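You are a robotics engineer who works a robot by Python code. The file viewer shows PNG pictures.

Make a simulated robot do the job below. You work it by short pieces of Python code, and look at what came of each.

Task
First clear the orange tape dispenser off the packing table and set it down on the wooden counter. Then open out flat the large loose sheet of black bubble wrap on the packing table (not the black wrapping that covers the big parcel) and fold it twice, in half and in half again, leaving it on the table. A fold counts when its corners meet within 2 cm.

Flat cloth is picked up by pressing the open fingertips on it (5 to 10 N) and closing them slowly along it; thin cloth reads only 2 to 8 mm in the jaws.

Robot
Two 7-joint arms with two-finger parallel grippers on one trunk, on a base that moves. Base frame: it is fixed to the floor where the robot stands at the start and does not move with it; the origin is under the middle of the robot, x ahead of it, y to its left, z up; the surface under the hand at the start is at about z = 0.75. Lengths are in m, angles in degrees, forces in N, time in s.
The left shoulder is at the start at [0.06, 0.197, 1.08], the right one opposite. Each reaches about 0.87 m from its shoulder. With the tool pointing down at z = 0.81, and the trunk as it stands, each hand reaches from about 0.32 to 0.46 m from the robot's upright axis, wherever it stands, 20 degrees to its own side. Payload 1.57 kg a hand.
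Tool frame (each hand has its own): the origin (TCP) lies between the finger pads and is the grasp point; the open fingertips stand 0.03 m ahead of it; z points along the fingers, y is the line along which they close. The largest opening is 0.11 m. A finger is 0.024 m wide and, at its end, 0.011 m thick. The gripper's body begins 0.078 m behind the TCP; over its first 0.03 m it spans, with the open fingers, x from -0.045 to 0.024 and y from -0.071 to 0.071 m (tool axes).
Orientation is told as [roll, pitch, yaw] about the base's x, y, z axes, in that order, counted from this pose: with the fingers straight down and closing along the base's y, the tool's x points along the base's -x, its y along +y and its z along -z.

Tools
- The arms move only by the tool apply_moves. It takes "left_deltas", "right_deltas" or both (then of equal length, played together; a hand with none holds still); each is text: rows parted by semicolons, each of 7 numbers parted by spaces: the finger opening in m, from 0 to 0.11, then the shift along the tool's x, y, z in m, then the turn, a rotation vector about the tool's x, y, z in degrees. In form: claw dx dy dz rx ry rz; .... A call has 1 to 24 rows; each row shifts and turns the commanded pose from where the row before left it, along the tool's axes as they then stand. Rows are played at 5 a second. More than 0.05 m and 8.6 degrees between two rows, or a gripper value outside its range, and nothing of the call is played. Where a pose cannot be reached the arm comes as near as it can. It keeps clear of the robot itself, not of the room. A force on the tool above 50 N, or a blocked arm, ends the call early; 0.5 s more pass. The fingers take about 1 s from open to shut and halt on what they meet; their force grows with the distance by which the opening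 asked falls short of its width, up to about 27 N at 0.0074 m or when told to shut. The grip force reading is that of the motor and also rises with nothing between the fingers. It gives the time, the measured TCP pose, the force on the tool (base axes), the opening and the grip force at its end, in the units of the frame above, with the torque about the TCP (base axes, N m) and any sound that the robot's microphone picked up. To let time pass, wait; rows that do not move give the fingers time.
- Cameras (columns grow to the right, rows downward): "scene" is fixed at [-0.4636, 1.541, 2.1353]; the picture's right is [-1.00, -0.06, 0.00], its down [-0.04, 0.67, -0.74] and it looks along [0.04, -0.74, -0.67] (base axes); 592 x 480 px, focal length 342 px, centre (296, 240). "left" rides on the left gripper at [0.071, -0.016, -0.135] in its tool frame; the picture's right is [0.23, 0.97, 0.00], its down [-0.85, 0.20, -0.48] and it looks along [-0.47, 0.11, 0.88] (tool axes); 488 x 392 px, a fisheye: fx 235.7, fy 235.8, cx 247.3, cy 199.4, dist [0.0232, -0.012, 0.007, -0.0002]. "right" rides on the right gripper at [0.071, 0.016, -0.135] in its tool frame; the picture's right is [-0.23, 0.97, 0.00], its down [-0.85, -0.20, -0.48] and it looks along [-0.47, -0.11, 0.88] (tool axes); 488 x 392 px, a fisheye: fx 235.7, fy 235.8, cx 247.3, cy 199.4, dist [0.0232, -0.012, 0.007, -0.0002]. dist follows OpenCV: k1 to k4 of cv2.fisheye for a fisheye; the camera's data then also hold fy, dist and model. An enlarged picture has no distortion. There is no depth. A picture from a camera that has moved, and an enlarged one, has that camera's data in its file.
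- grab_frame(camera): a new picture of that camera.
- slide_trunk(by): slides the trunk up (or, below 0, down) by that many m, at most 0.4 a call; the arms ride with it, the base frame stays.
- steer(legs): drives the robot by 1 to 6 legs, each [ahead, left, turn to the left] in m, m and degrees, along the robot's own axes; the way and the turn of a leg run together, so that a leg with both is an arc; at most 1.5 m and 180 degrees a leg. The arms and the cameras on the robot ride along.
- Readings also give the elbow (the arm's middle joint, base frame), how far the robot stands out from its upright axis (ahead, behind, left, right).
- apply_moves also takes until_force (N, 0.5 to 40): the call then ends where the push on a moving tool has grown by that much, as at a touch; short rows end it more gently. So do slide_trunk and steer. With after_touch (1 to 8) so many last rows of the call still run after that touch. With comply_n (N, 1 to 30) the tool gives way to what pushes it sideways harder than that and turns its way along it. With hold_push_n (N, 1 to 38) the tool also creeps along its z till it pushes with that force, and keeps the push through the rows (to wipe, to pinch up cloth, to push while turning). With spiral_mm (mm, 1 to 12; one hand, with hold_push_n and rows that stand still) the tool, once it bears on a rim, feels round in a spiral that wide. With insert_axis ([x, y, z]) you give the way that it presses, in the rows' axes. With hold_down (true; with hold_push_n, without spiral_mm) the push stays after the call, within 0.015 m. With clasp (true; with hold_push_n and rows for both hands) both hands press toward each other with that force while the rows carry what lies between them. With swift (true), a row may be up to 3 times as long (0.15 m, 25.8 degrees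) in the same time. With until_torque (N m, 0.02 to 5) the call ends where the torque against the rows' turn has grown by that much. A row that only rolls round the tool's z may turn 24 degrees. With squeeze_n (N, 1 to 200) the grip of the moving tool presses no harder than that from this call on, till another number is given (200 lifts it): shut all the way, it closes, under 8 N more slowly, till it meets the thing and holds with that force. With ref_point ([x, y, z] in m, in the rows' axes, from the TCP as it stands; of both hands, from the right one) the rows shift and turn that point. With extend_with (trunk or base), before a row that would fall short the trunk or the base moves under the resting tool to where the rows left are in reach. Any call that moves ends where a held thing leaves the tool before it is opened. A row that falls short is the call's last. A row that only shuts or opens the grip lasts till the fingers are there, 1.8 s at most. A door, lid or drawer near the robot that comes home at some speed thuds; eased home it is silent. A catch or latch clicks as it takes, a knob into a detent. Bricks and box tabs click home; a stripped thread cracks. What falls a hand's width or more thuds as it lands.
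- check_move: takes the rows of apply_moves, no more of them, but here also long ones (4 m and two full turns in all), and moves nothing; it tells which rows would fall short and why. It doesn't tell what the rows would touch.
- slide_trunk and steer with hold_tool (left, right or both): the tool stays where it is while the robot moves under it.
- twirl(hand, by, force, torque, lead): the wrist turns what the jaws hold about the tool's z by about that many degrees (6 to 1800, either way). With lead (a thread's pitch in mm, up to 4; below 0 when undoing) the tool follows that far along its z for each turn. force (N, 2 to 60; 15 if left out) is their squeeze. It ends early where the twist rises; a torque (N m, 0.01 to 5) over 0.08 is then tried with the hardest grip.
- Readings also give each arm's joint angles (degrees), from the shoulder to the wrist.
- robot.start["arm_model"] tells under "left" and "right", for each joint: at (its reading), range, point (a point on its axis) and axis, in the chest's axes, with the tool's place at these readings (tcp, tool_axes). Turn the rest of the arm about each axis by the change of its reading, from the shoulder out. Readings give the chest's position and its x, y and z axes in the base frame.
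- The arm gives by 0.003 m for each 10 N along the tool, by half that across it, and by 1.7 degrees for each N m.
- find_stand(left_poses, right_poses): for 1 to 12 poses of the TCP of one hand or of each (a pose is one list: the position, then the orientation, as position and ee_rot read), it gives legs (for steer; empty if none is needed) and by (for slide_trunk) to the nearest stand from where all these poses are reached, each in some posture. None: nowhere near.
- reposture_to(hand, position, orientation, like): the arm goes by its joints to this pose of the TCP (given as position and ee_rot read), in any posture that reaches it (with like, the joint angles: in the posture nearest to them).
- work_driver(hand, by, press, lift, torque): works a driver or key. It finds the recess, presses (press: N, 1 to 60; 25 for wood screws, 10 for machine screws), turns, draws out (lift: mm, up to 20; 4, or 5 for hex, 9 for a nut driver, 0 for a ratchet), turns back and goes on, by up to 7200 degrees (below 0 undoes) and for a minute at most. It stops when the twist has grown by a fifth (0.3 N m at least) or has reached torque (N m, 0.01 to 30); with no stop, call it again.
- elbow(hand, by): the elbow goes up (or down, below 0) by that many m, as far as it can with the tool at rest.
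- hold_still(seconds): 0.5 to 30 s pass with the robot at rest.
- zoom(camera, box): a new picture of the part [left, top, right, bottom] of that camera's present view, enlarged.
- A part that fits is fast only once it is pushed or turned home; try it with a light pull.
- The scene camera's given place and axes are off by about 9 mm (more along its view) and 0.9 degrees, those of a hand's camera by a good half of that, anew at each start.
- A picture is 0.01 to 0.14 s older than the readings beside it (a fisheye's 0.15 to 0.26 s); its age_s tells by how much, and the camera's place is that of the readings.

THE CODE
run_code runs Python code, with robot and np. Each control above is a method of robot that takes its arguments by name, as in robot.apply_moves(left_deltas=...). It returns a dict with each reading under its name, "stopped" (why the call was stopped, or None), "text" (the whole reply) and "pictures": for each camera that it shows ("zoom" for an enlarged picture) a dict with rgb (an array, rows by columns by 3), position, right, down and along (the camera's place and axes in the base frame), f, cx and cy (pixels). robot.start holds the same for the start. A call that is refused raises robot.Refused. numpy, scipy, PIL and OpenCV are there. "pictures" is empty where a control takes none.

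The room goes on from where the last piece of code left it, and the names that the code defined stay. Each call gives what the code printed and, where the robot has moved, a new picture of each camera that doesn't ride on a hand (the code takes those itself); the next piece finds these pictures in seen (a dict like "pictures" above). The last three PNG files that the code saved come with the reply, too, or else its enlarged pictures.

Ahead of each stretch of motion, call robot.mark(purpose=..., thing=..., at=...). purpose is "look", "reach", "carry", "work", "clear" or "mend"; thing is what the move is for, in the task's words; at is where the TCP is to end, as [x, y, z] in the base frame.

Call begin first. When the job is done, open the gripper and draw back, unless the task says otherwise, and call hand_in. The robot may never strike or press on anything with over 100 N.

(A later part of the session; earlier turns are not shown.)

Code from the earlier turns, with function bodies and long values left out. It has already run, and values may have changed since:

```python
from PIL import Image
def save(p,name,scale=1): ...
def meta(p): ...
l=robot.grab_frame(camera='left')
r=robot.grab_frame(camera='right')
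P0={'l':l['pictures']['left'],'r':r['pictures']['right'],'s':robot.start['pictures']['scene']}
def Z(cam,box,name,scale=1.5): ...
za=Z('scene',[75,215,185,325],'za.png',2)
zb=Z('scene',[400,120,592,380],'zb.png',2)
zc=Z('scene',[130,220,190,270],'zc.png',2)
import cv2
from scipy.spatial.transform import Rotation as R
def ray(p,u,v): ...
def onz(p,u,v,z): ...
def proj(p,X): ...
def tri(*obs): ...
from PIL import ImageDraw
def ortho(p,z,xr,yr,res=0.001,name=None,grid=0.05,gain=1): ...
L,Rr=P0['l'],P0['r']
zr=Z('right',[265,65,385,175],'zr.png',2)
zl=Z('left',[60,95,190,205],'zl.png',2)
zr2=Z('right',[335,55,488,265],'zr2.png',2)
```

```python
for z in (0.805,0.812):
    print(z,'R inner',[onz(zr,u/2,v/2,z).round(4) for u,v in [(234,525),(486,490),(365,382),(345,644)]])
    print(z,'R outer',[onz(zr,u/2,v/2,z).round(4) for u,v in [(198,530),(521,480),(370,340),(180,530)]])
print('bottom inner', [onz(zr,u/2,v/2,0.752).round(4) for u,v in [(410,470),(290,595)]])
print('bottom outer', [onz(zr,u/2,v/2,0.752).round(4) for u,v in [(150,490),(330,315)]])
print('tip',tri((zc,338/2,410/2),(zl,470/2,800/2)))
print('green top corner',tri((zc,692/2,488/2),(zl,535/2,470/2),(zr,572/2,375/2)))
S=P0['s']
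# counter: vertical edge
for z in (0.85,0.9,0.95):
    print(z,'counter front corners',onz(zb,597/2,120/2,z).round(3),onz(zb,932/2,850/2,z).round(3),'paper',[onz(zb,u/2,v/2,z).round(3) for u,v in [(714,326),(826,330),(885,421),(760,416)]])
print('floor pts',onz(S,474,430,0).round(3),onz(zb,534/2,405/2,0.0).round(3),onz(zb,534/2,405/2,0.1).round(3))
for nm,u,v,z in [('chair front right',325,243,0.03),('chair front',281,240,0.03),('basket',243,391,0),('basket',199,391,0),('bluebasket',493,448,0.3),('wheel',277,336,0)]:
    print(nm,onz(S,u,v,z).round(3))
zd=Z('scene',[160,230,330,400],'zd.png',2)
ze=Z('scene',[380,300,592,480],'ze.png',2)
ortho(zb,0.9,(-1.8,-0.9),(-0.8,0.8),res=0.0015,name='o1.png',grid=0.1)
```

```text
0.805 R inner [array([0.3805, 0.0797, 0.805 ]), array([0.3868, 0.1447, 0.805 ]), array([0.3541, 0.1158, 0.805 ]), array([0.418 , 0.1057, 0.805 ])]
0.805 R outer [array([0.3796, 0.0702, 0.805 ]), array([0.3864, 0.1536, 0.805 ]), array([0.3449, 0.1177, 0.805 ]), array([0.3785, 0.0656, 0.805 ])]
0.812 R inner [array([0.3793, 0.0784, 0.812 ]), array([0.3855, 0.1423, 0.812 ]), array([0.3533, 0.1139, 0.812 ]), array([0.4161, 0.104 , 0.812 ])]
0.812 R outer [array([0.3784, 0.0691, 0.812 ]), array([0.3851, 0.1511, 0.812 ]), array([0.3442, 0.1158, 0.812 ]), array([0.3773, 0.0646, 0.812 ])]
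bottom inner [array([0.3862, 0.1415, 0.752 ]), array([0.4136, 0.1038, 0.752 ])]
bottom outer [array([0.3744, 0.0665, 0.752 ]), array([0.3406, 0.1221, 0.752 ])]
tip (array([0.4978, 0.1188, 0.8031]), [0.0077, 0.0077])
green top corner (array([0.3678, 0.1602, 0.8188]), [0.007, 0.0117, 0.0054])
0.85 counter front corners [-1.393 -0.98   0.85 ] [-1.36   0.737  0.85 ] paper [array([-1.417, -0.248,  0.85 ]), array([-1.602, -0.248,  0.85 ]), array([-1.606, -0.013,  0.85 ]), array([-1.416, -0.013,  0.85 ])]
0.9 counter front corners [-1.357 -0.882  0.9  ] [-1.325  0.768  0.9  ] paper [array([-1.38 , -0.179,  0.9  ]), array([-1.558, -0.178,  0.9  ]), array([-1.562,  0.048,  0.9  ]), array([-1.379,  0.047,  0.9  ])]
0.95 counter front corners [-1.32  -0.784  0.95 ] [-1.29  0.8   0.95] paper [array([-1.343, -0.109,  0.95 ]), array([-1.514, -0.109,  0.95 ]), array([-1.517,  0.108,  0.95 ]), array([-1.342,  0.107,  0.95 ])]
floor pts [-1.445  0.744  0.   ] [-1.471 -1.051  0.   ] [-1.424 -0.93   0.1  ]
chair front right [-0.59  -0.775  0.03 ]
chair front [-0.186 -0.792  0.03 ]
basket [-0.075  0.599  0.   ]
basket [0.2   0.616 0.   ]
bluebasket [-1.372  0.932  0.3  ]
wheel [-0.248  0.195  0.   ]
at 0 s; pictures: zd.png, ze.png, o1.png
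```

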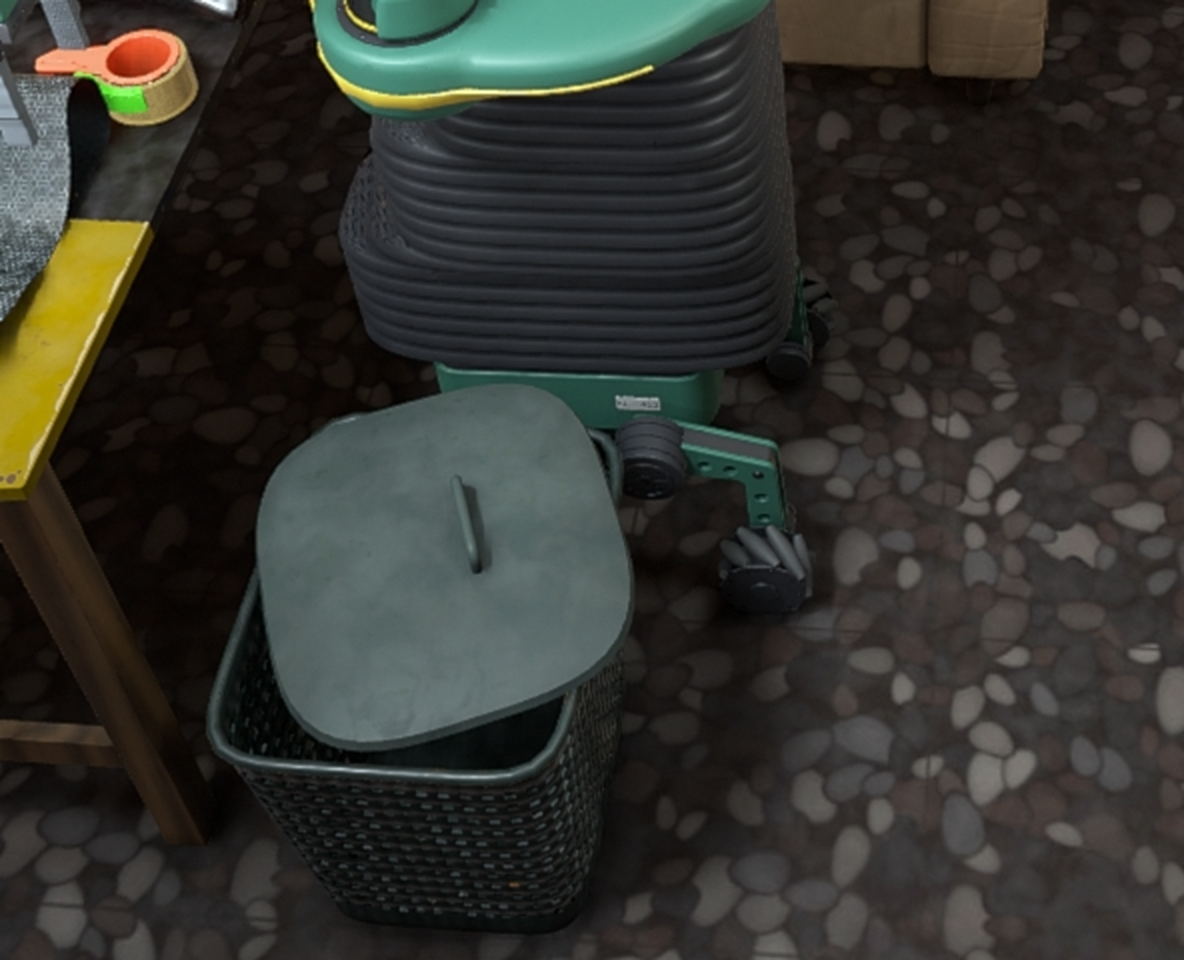

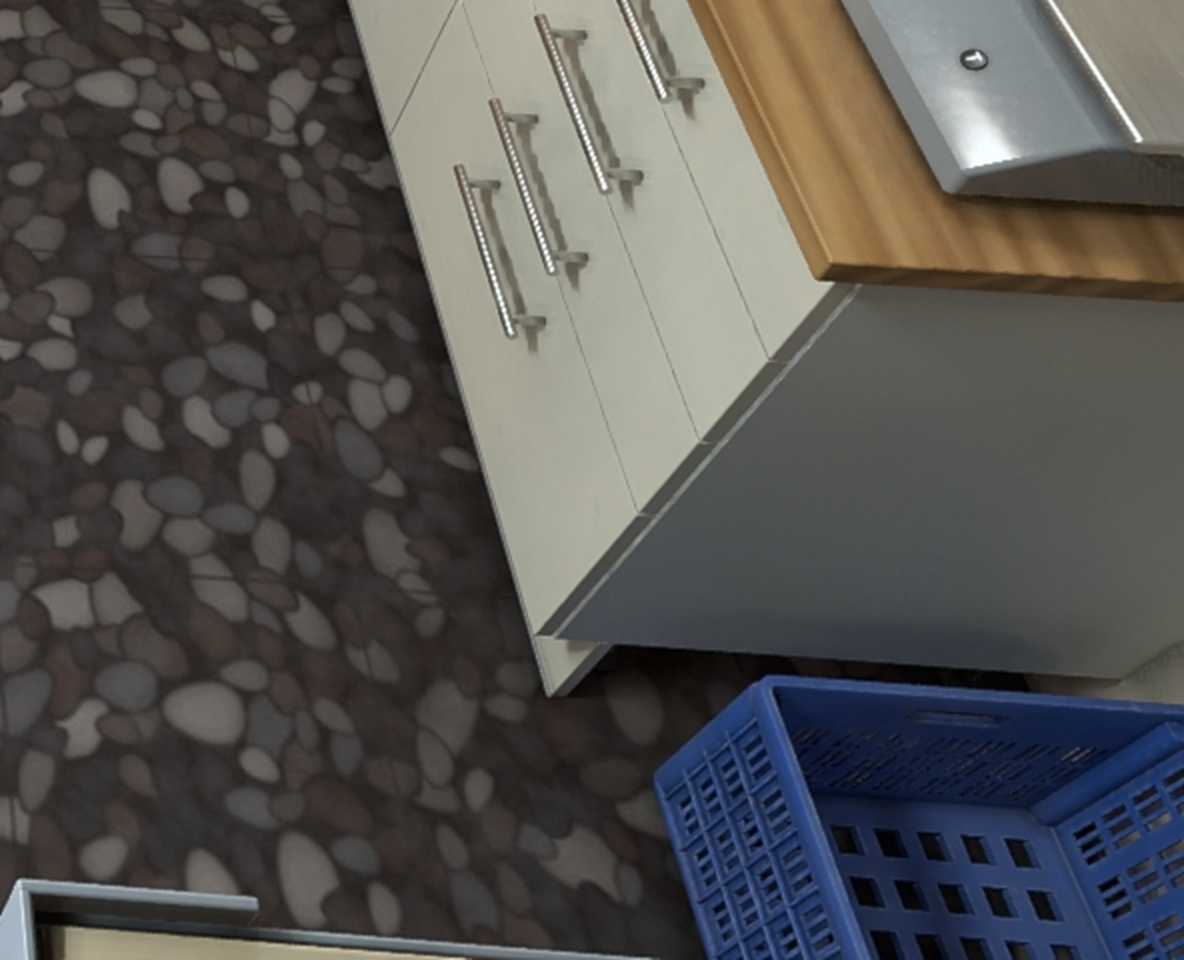

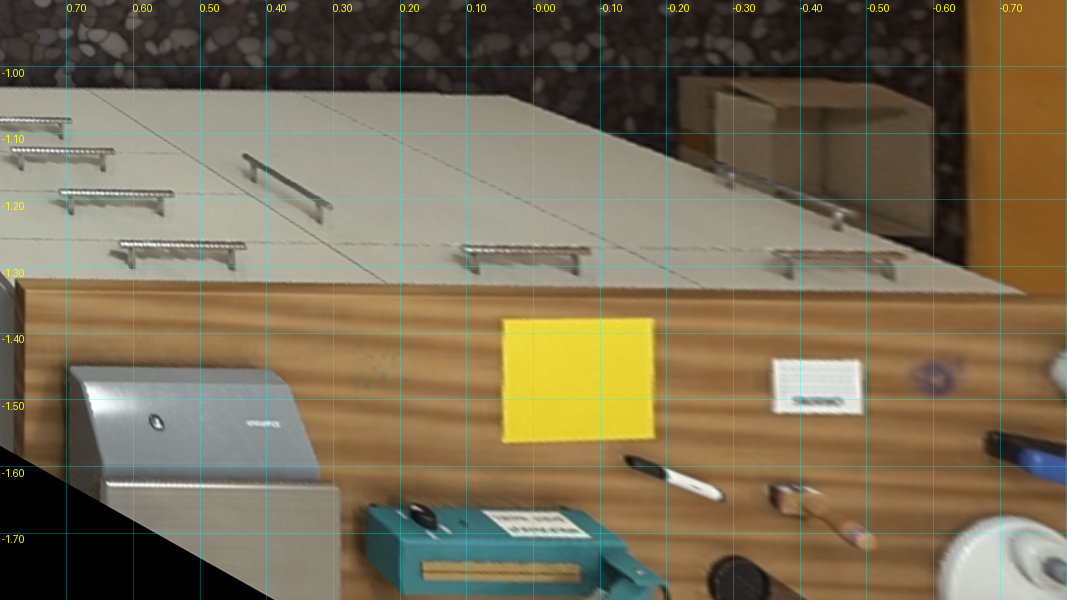

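```python
from scipy.spatial.transform import Slerp
from scipy.interpolate import PchipInterpolator
R0=np.diag([-1.,1,-1])
def E2R(e): return R.from_euler('xyz',e,degrees=True).as_matrix()@R0
def R2E(M): return R.from_matrix(M@R0.T).as_euler('xyz',degrees=True)
ST=dict(robot.start)
GR={'left':0.11,'right':0.11}
def upd(res,show=True):
    ST.update({k:v for k,v in res.items() if k not in('pictures',)})
    if show:
        print('t',res.get('time'),'stopped:',res.get('stopped'))
        for h in ('left','right'):
            print(' ',h,ST[h+'_position'],ST[h+'_ee_rot'],'F',ST[h+'_contact_force'],'op',ST[h+'_opening'],'gf',ST[h+'_finger_force'],'q',ST[h+'_joint angles'])
        print('  base',ST['robot x, y, heading'],'chest',ST['chest position'])
        ex=[ln for ln in res['text'].split('\n') if not any(ln.startswith(k) for k in ('time','left_','right_','trunk travel','robot x','stands out','chest'))]
        if ex: print('  ',ex)
    return res
def pose(h): return np.array(ST[h+'_position'],float),E2R(ST[h+'_ee_rot'])
def asR(o): 
    o=np.asarray(o,float); return o if o.shape==(3,3) else E2R(o)
def dense(h,wps,start=None,N=400):
    p0,M0=start if start is not None else pose(h)
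    P=[p0];M=[M0];G=[GR[h]]
    for w in wps:
        P.append(np.array(w[0],float) if w[0] is not None else P[-1])
        M.append(asR(w[1]) if len(w)>1 and w[1] is not None else M[-1])
        G.append(w[2] if len(w)>2 and w[2] is not None else G[-1])
    P=np.array(P);Rs=R.from_matrix(np.array(M))
    d=np.maximum(np.linalg.norm(np.diff(P,axis=0),axis=1)/0.05,(Rs[:-1].inv()*Rs[1:]).magnitude()/np.radians(8.6))+1e-3
    return P,Rs,np.array(G),d
def plan(specs,speed=0.7,n=None,ease=True,starts=None):
    """specs {hand:[(pos,ori,grip),...]}; same number of waypoints -> synchronised"""
    D={h:dense(h,w,None if starts is None else starts.get(h)) for h,w in specs.items()}
    same=len({len(v[3]) for v in D.values()})==1
    if same: dd=np.max([v[3] for v in D.values()],axis=0)
    tot=dd.sum() if same else max(v[3].sum() for v in D.values())
    n0=n or max(2,int(np.ceil(tot/speed*(1.15 if ease else 1))))
    while True:
        u=np.linspace(0,1,n0+1)
        if ease: u=0.6*u+0.4*(0.5-0.5*np.cos(np.pi*u))
        out={};ok=True
        for h,(P,Rs,G,d) in D.items():
            t=np.r_[0,np.cumsum(dd if same else d)];t/=t[-1];uu=np.clip(u,0,1)
            Pi=PchipInterpolator(t,P)(uu) if len(t)>2 else P[0]+uu[:,None]*(P[1]-P[0])
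            Ri=Slerp(t,Rs)(uu);Gi=np.interp(uu,t,G)
            rows=[]
            for i in range(n0):
                dp=Ri[i].inv().apply(Pi[i+1]-Pi[i]);rv=(Ri[i].inv()*Ri[i+1]).as_rotvec(degrees=True)
                if np.linalg.norm(dp)>0.0495 or np.linalg.norm(rv)>8.5: ok=False
                rows.append([Gi[i+1],*dp,*rv])
            out[h]=np.array(rows)
        if ok: return out
        n0+=1
def txt(rows): return '; '.join('%.4f %.5f %.5f %.5f %.3f %.3f %.3f'%tuple(r) for r in rows)
def play(rows,show=True,**kw):
    n=len(next(iter(rows.values()))); k=int(np.ceil(n/24)); m=int(np.ceil(n/k))
    for i in range(0,n,m):
        res=robot.apply_moves(**{h+'_deltas':txt(r[i:i+m]) for h,r in rows.items()},**kw)
        for h,r in rows.items(): GR[h]=float(r[min(i+m,n)-1][0])
        last=i+m>=n or res['stopped']
        upd(res,show and bool(last))
        if res['stopped']: break
    return res
def go(speed=0.7,n=None,ease=True,show=True,kw={},**specs): return play(plan(specs,speed,n,ease),show,**kw)
def chk(**specs):
    rows=plan(specs,1.0,ease=False)
    n=len(next(iter(rows.values())))
    if n>24:
        # merge rows
        new={}
        for h,r in rows.items():
            k=int(np.ceil(n/24));o=[]
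            for i in range(0,n,k):
                p=np.zeros(3);Q=R.identity()
                for x in r[i:i+k]: p=p+Q.apply(x[1:4]);Q=Q*R.from_rotvec(x[4:],degrees=True)
                o.append([x[0],*p,*Q.as_rotvec(degrees=True)])
            new[h]=o
        rows=new
    print(robot.check_move(**{h+'_deltas':txt(r) for h,r in rows.items()})['text'])
def grip(n=1,kw={},show=True,**g): return play({h:np.array([[v,0,0,0,0,0,0]]*n,float) for h,v in g.items()},show,**kw)
def G(cam,name=None,scale=2):
    p=robot.grab_frame(camera=cam)['pictures'][cam]
    if name: save(p,name,scale)
    return p
chk(right=[([0.384,0.071,0.88],[0,0,0],0.05),([0.384,0.071,0.792],None,None)])
robot.mark(purpose='reach',thing='orange tape dispenser',at=[0.384,0.071,0.792])
go(right=[([0.384,0.06,0.95],[0,0,0],0.06),([0.384,0.071,0.87],[0,0,0],0.05)])
r1=G('right','r.png')
zr3=Z('right',[170,90,370,290],'zr.png',2)
zs=Z('scene',[100,200,200,280],'zs.png',2)
```

```text
every row is in reach
t 3.0 stopped: None
  left [0.3347, 0.3605, 1.0248] [-0.1, 0.0, 0.0] F [-0.3, 0.3, -0.5] op 0.11 gf 0.0 q [4.6, -1.0, -25.8, 120.5, -0.5, 60.3, -30.2]
  right [0.3848, 0.0697, 0.8715] [0.2, 0.1, 0.1] F [-0.1, -0.7, -0.4] op 0.05 gf 0.1 q [-25.9, 31.8, 16.4, 108.8, -12.9, 40.9, 49.6]
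  base [-0.0009, -0.0022, -0.0] chest [0.0019, 0.0008, 1.078]
   ["right joints allow a turn about the tool's z of: [0.0, -260.0]"]
at 3 s; pictures: scene, r.png, zr.png, zs.png
```

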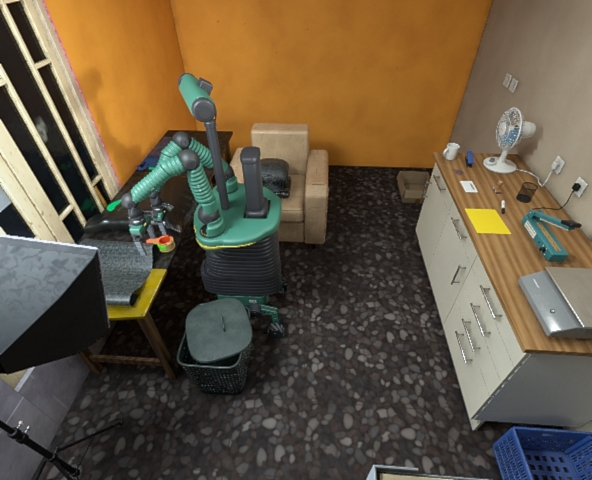

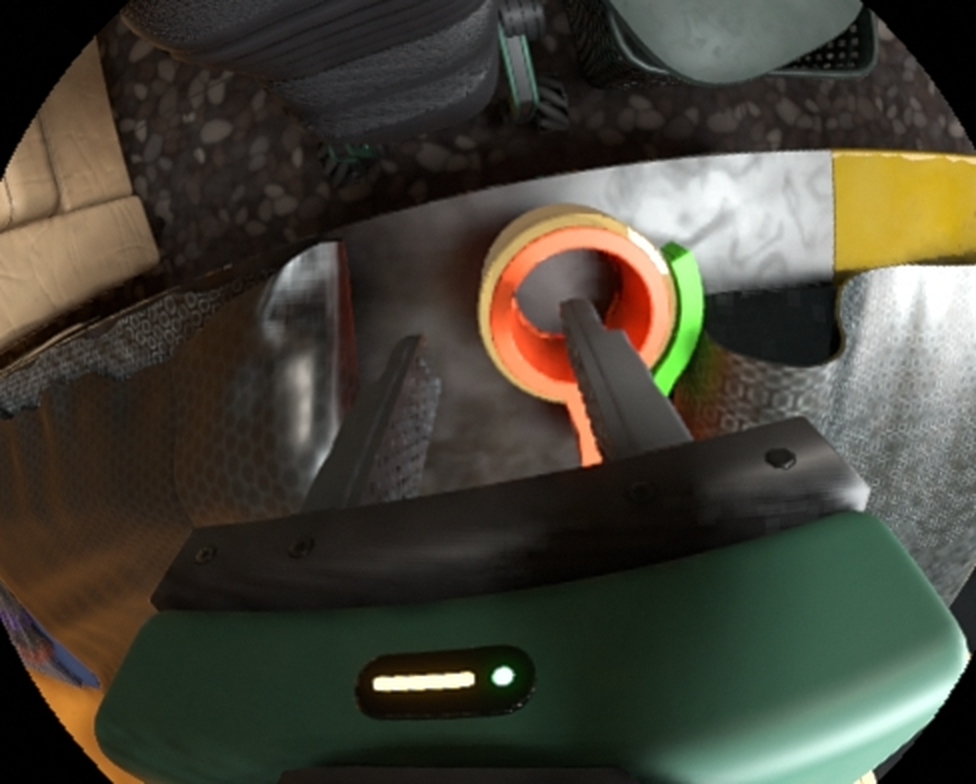

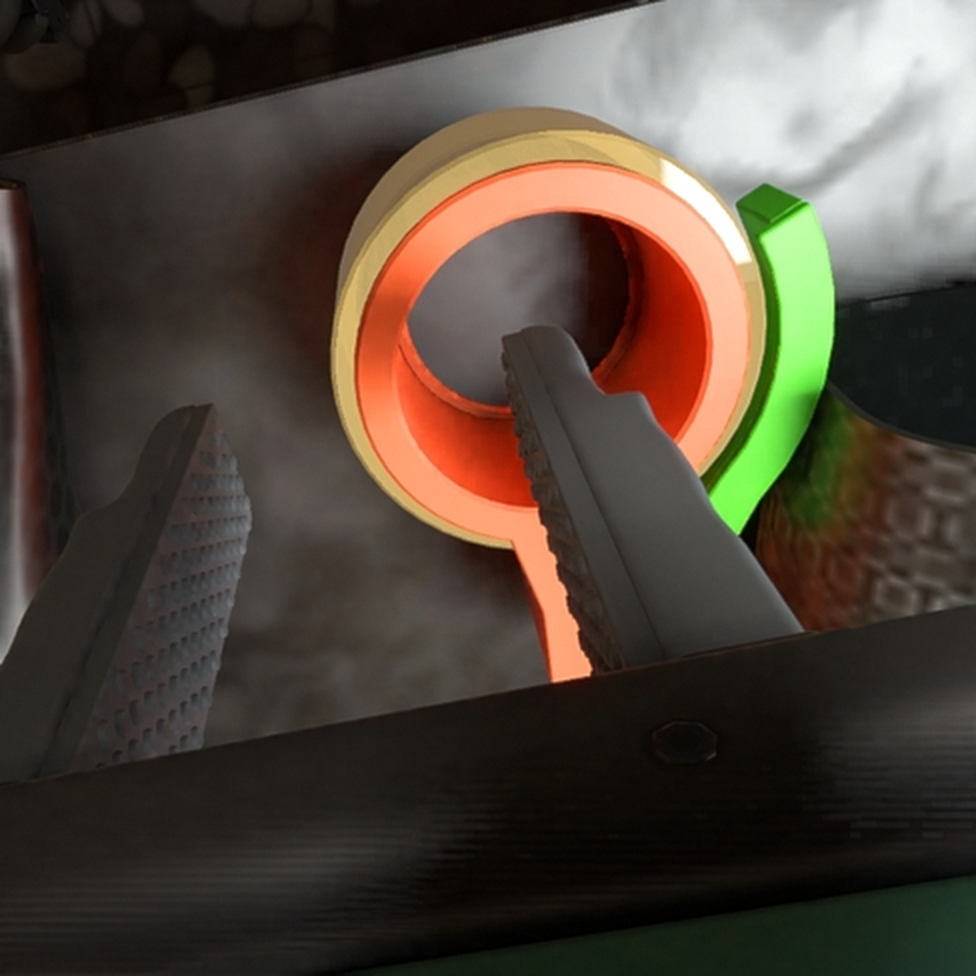

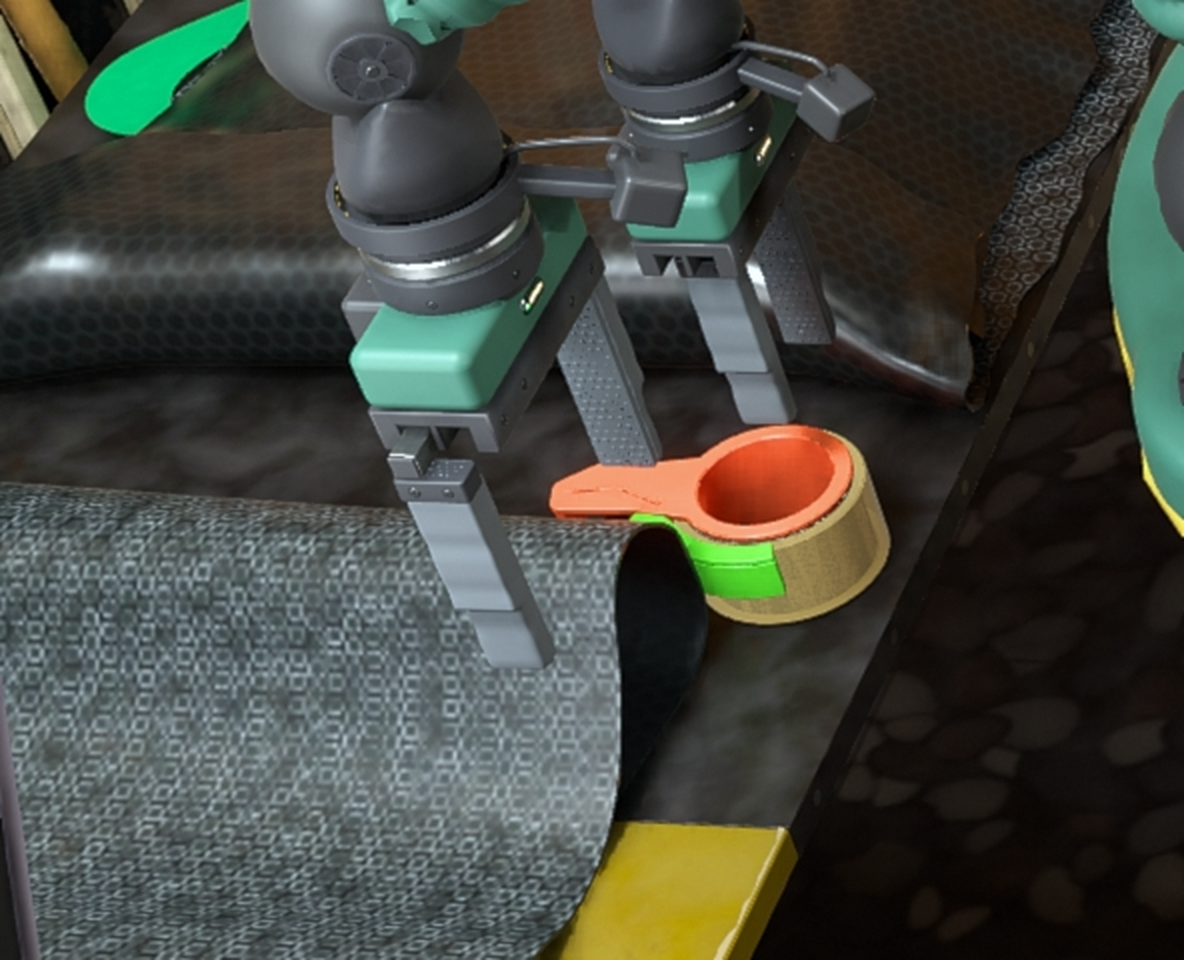

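```python
print('green corner',tri((zr3,808/2,203/2),(zr,572/2,375/2)))
print('neck',tri((zr3,513/2,540/2),(zr,317/2,678/2)))
for z in (0.805,0.81,0.815):
    print(z,[onz(zr3,u/2,v/2,z).round(4) for u,v in [(393,385),(713,335),(560,210),(520,506),(333,370)]])
print('yellow edge',tri((r1,833/2,151/2),(Rr,774/2,143/2)))
zr4=Z('right',[340,60,488,250],'zr.png',2)
# fingertip projections for camera check
p,M=pose('right')
for s in (-1,1):
    for xx in (-0.012,0.012):
        X=p+M@np.array([xx,s*0.025,0.03]); print(s,xx,(proj(zr3,X)*2).round(),(proj(zs,X)*2).round())
p,M=pose('left')
for s in (-1,1):
    for xx in (-0.012,0.012):
        X=p+M@np.array([xx,s*0.055,0.03]); print('L',s,xx,(proj(zl,X)*2).round(),(proj(zs,X)*2).round())
```

```text
green corner (array([0.3614, 0.1566, 0.8242]), [0.0022, 0.0022])
neck (array([0.4208, 0.0932, 0.8189]), [0.0011, 0.0011])
0.805 [array([0.3843, 0.0736, 0.805 ]), array([0.3888, 0.1417, 0.805 ]), array([0.3562, 0.1137, 0.805 ]), array([0.4195, 0.0959, 0.805 ]), array([0.3781, 0.0618, 0.805 ])]
0.81 [array([0.3825, 0.0739, 0.81  ]), array([0.3869, 0.1403, 0.81  ]), array([0.3552, 0.1129, 0.81  ]), array([0.4169, 0.0956, 0.81  ]), array([0.3765, 0.0623, 0.81  ])]
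0.815 [array([0.3808, 0.0741, 0.815 ]), array([0.3851, 0.1388, 0.815 ]), array([0.3541, 0.1121, 0.815 ]), array([0.4142, 0.0953, 0.815 ]), array([0.3749, 0.0629, 0.815 ])]
yellow edge (array([0.3292, 0.3043, 0.7342]), [0.0007, 0.0007])
-1 -0.012 [266. 542.] [772. 341.]
-1 0.012 [230. 428.] [819. 343.]
1 -0.012 [523. 488.] [737. 407.]
1 0.012 [503. 368.] [785. 409.]
L -1 -0.012 [905. 724.] [584. 463.]
L -1 0.012 [919. 577.] [640. 465.]
L 1 -0.012 [1575.  863.] [481. 644.]
L 1 0.012 [1630.  734.] [539. 646.]
at 3 s; pictures: zr.png
```

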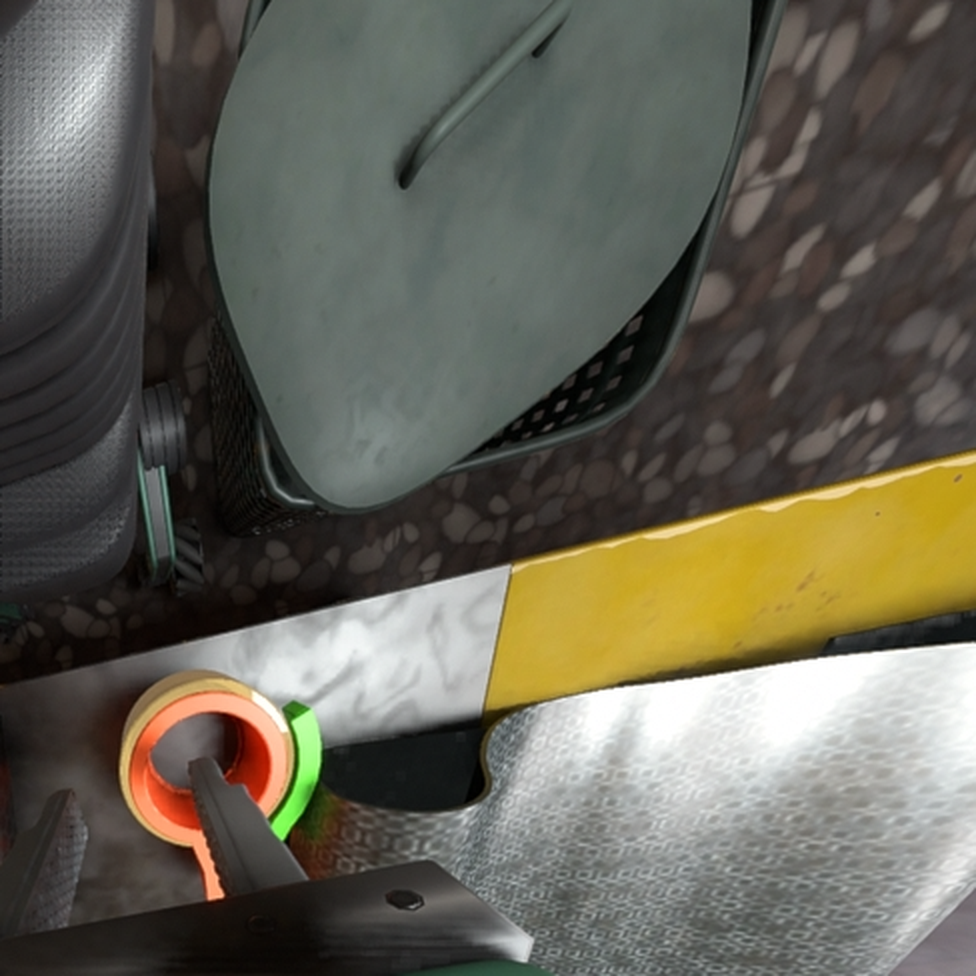

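```python
go(speed=0.4,right=[([0.387,0.069,0.797],[0,0,0],0.048)])
grip(right=0.0)
r2=G('right','r.png')
```

```text
t 4.6 stopped: None
  left [0.3347, 0.3605, 1.0248] [-0.1, 0.0, 0.0] F [-0.3, -0.2, 0.7] op 0.11 gf 0.1 q [4.6, -1.1, -25.8, 120.5, -0.5, 60.5, -30.1]
  right [0.3831, 0.0687, 0.7957] [0.0, 0.0, 0.0] F [-0.2, -0.1, -0.1] op 0.0482 gf 0.1 q [-27.0, 42.2, 15.3, 108.6, -19.8, 31.7, 55.4]
  base [-0.0009, -0.0022, -0.0] chest [0.0012, 0.0001, 1.0785]
   ["right joints allow a turn about the tool's z of: [0.0, -260.0]"]
t 5.4 stopped: None
  left [0.3346, 0.3606, 1.0248] [-0.1, 0.0, 0.0] F [0.7, 0.1, 0.4] op 0.11 gf 0.1 q [4.6, -1.1, -25.8, 120.5, -0.5, 60.5, -30.1]
  right [0.3829, 0.0687, 0.7957] [0.0, -0.2, 0.1] F [-0.7, 0.4, 1.2] op 0.0169 gf 27.0 q [-27.2, 42.1, 15.1, 108.9, -19.9, 31.3, 55.7]
  base [-0.0009, -0.0022, -0.0] chest [0.001, 0.0003, 1.0785]
   ["right joints allow a turn about the tool's z of: [0.0, -260.0]"]
at 6 s; pictures: scene, r.png
```

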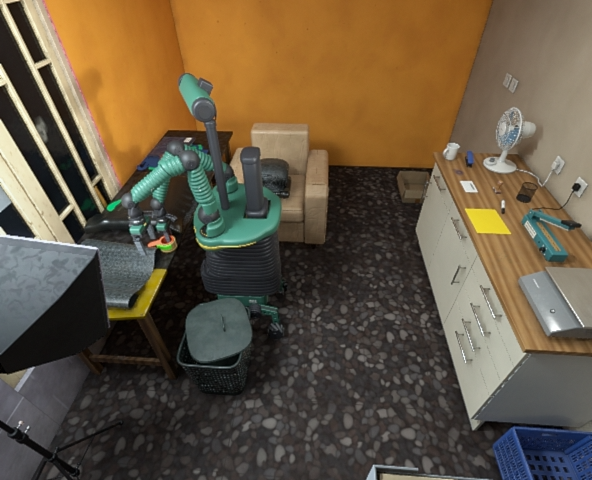

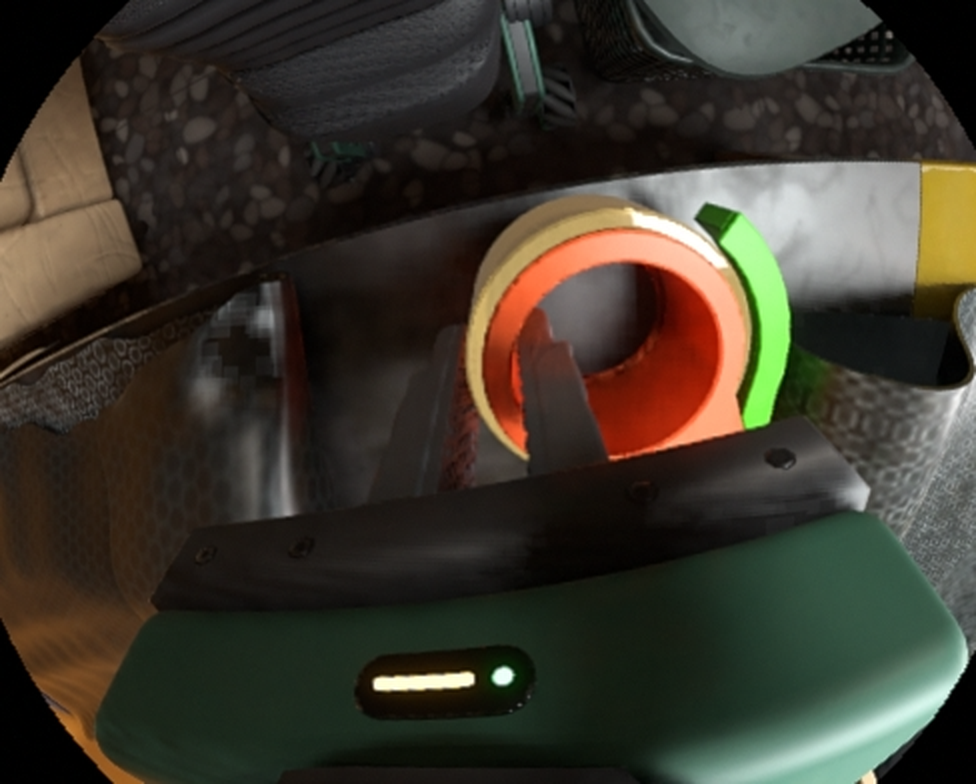

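```python
robot.mark(purpose='carry',thing='orange tape dispenser',at=[-1.45,0.2,0.91])
go(speed=0.55,right=[([0.383,0.058,0.87],[0,0,0],0.0),([0.40,-0.02,1.02],[0,0,0],0.0)])
r3=G('right','r.png')
za2=Z('scene',[75,215,185,325],'za.png',2)
print(robot.find_stand(right_poses=[[-1.45,0.2,0.91,0,0,180]])['text'])
```

```text
t 8.3 stopped: None
  left [0.3347, 0.3604, 1.0248] [-0.1, 0.1, 0.0] F [-0.4, -0.5, -0.3] op 0.11 gf 0.1 q [4.6, -1.0, -25.9, 120.4, -0.4, 60.5, -30.3]
  right [0.4031, -0.021, 1.0218] [-0.2, -0.2, -0.1] F [-0.1, 1.0, -2.0] op 0.0169 gf 27.5 q [-9.2, 11.4, 20.4, 106.7, -4.8, 62.6, 31.6]
  base [-0.0009, -0.0022, -0.0] chest [0.0018, 0.0019, 1.0777]
   ["right joints allow a turn about the tool's z of: [140.0, -250.0]"]
legs: [[-1.05, 0.45, 0.0]]
by: 0.0
at 8 s; pictures: scene, r.png, za.png
```

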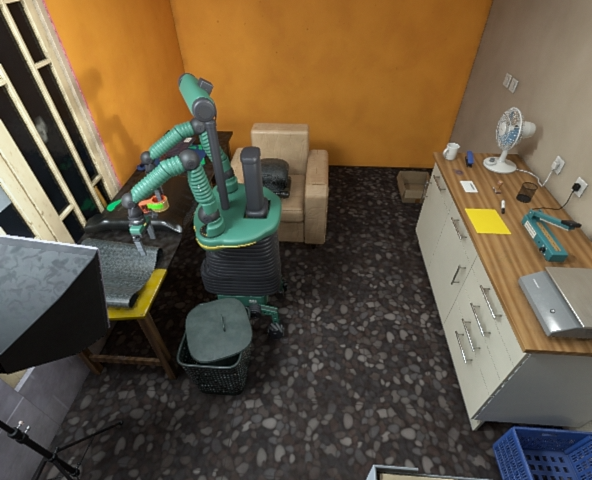

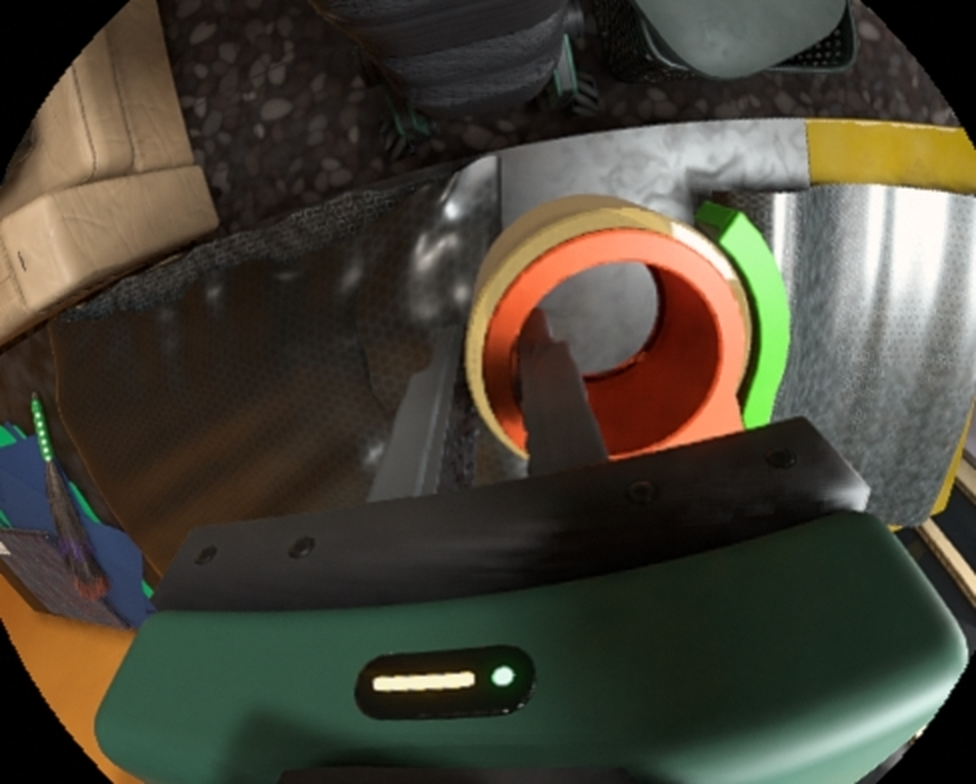

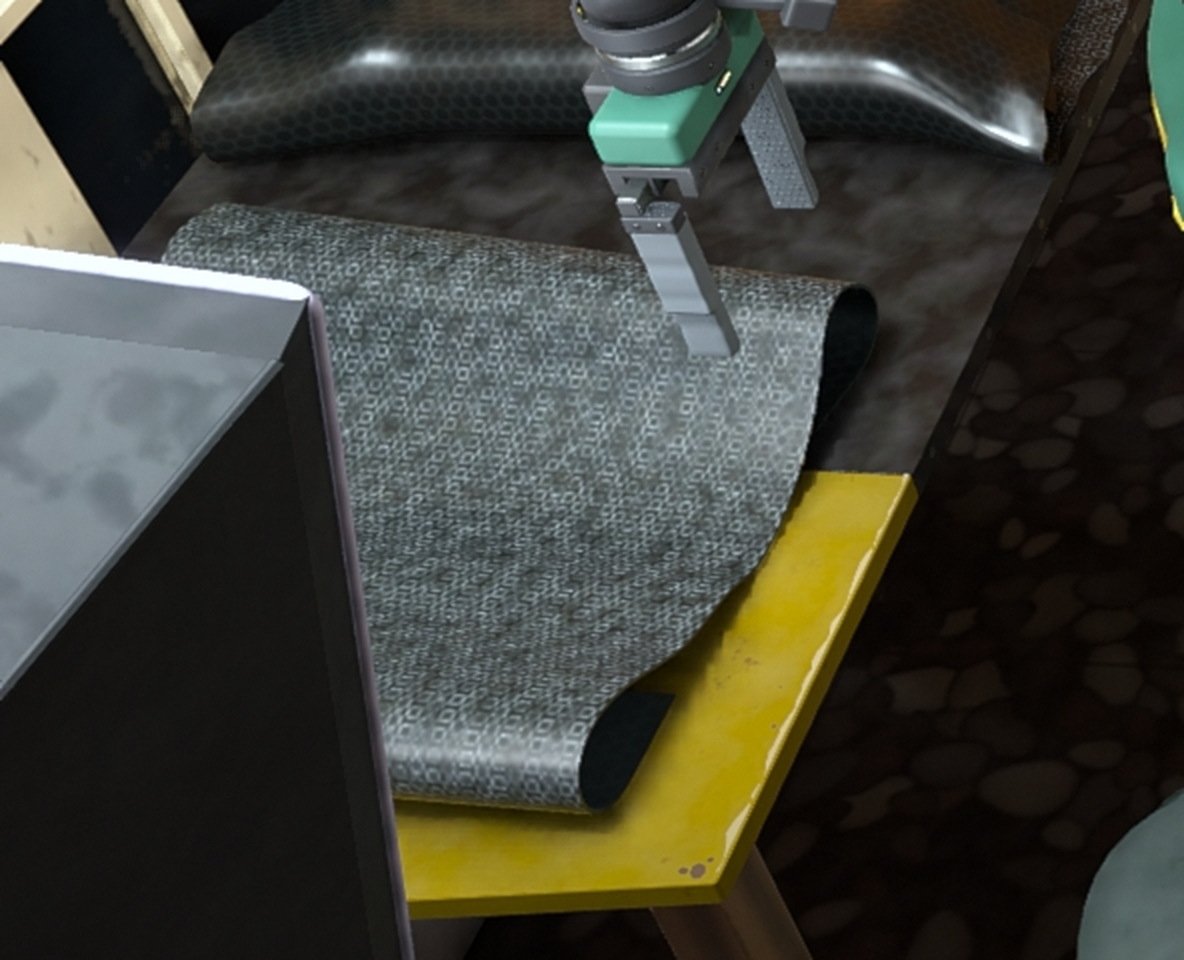

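```python
upd(robot.steer(legs=[[-0.35,0,0],[-0.35,0,-90]]))
def twist_to(x,y,hd):
    bx,by,bh=ST['robot x, y, heading']; th=np.radians((hd-bh+180)%360-180)
    c,s=np.cos(np.radians(bh)),np.sin(np.radians(bh))
    d=np.array([c*(x-bx)+s*(y-by),-s*(x-bx)+c*(y-by)])
    if abs(th)<1e-4: return [float(d[0]),float(d[1]),0.0]
    A=np.array([[np.sin(th),-(1-np.cos(th))],[1-np.cos(th),np.sin(th)]])/th
    v=np.linalg.solve(A,d); return [float(v[0]),float(v[1]),float(np.degrees(th))]
print(twist_to(-0.95,0.15,180))
za3=Z('scene',[75,215,185,325],'za.png',2)
zd2=Z('scene',[160,270,300,410],'zd.png',2)
```

```text
t 14.4 stopped: None
  left [-0.2156, -0.1053, 1.0238] [-0.1, 0.1, -89.9] F [0.2, 0.8, 0.8] op 0.11 gf 0.1 q [4.6, -0.9, -25.9, 120.5, -0.4, 60.4, -30.3]
  right [-0.5958, -0.1722, 1.0224] [0.0, 0.2, -90.0] F [-0.4, 0.0, -1.4] op 0.0169 gf 27.3 q [-9.1, 11.5, 20.4, 106.6, -4.3, 62.7, 31.2]
  base [-0.5789, 0.2297, -89.9] chest [-0.5755, 0.2265, 1.0784]
   ['cut short: leg 2']
[0.3539420720927662, -0.2292285963791664, -90.10000000000002]
at 14 s; pictures: scene, za.png, zd.png
```

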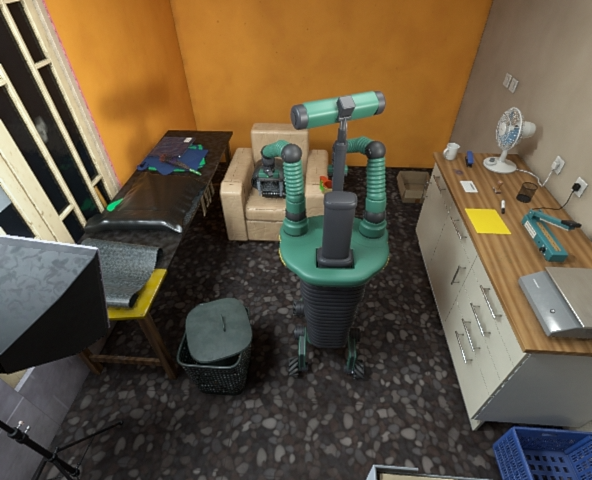

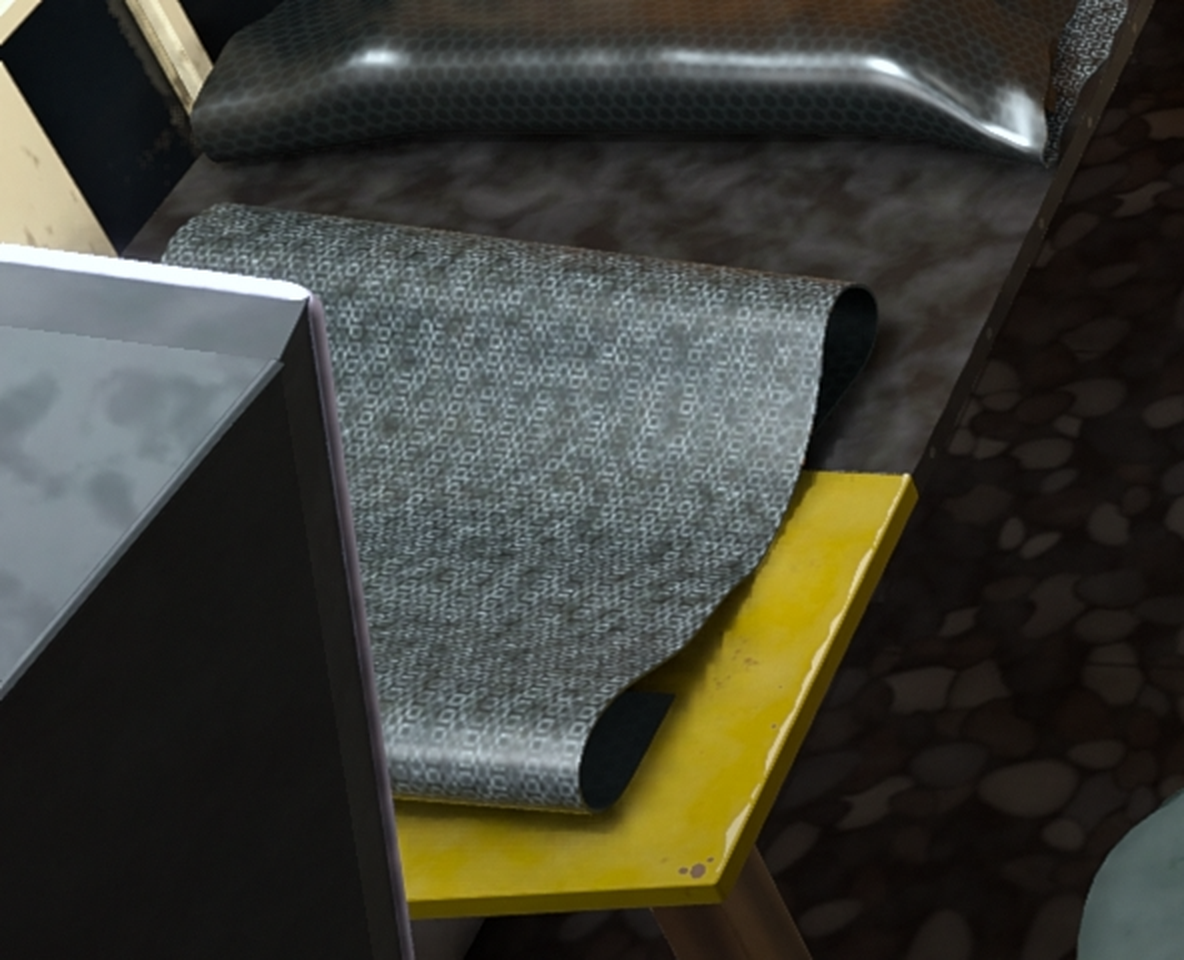

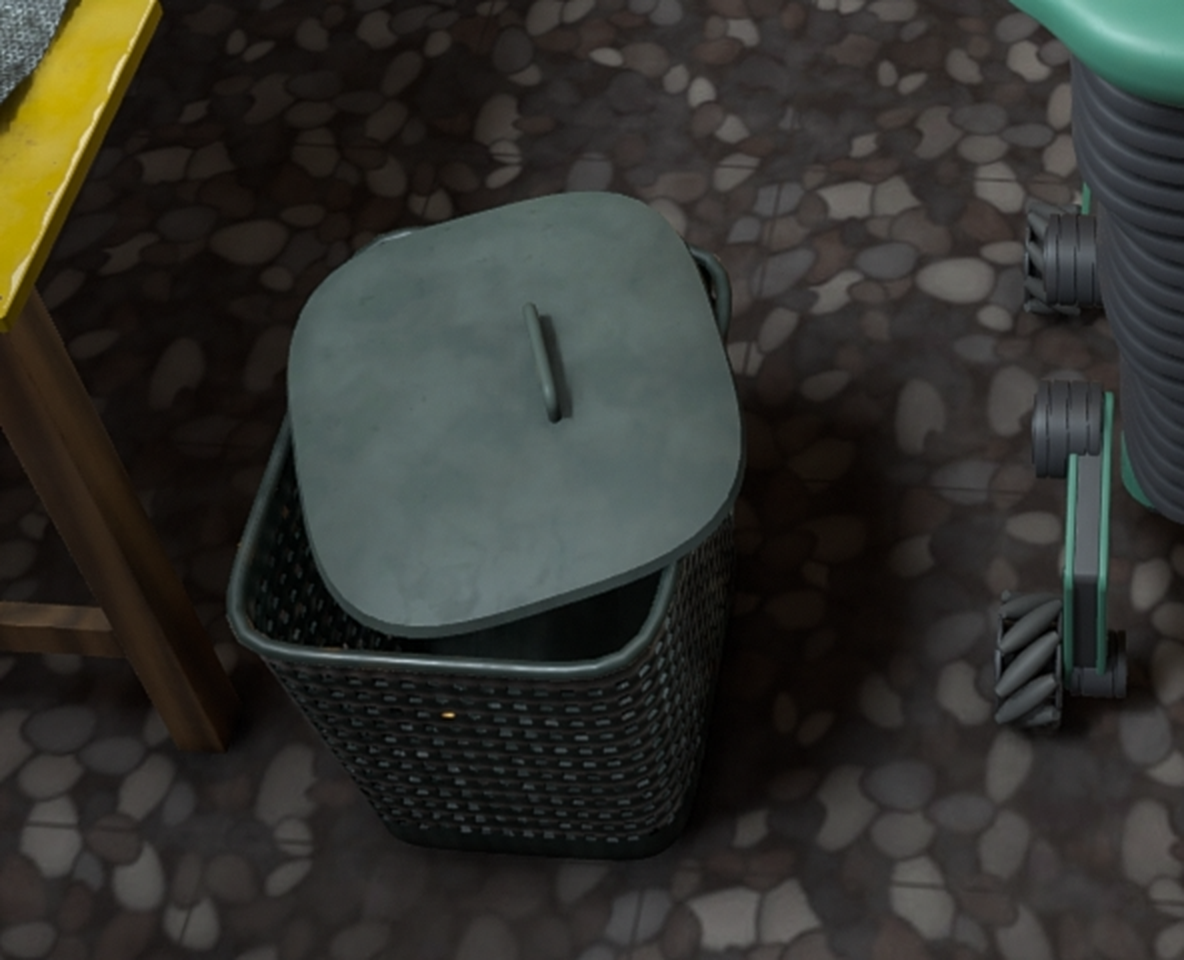

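```python
upd(robot.steer(legs=[twist_to(-0.96,0.13,180)]))
r4=G('right','r.png'); l4=G('left','l.png')
zb2=Z('scene',[420,170,580,300],'zb.png',2)
```

```text
t 18.4 stopped: None
  left [-1.2926, -0.2449, 1.024] [-0.1, 0.1, -179.3] F [0.7, -0.2, 0.0] op 0.11 gf 0.2 q [4.6, -1.0, -25.9, 120.5, -0.5, 60.4, -30.2]
  right [-1.365, 0.1342, 1.0219] [0.3, 0.3, -179.2] F [-0.1, -0.1, -1.3] op 0.0169 gf 27.0 q [-9.0, 11.3, 20.5, 106.7, -4.3, 62.7, 31.1]
  base [-0.959, 0.1191, -179.0] chest [-0.9657, 0.1192, 1.0781]
   ['cut short: leg 1']
at 18 s; pictures: scene, r.png, l.png, zb.png
```

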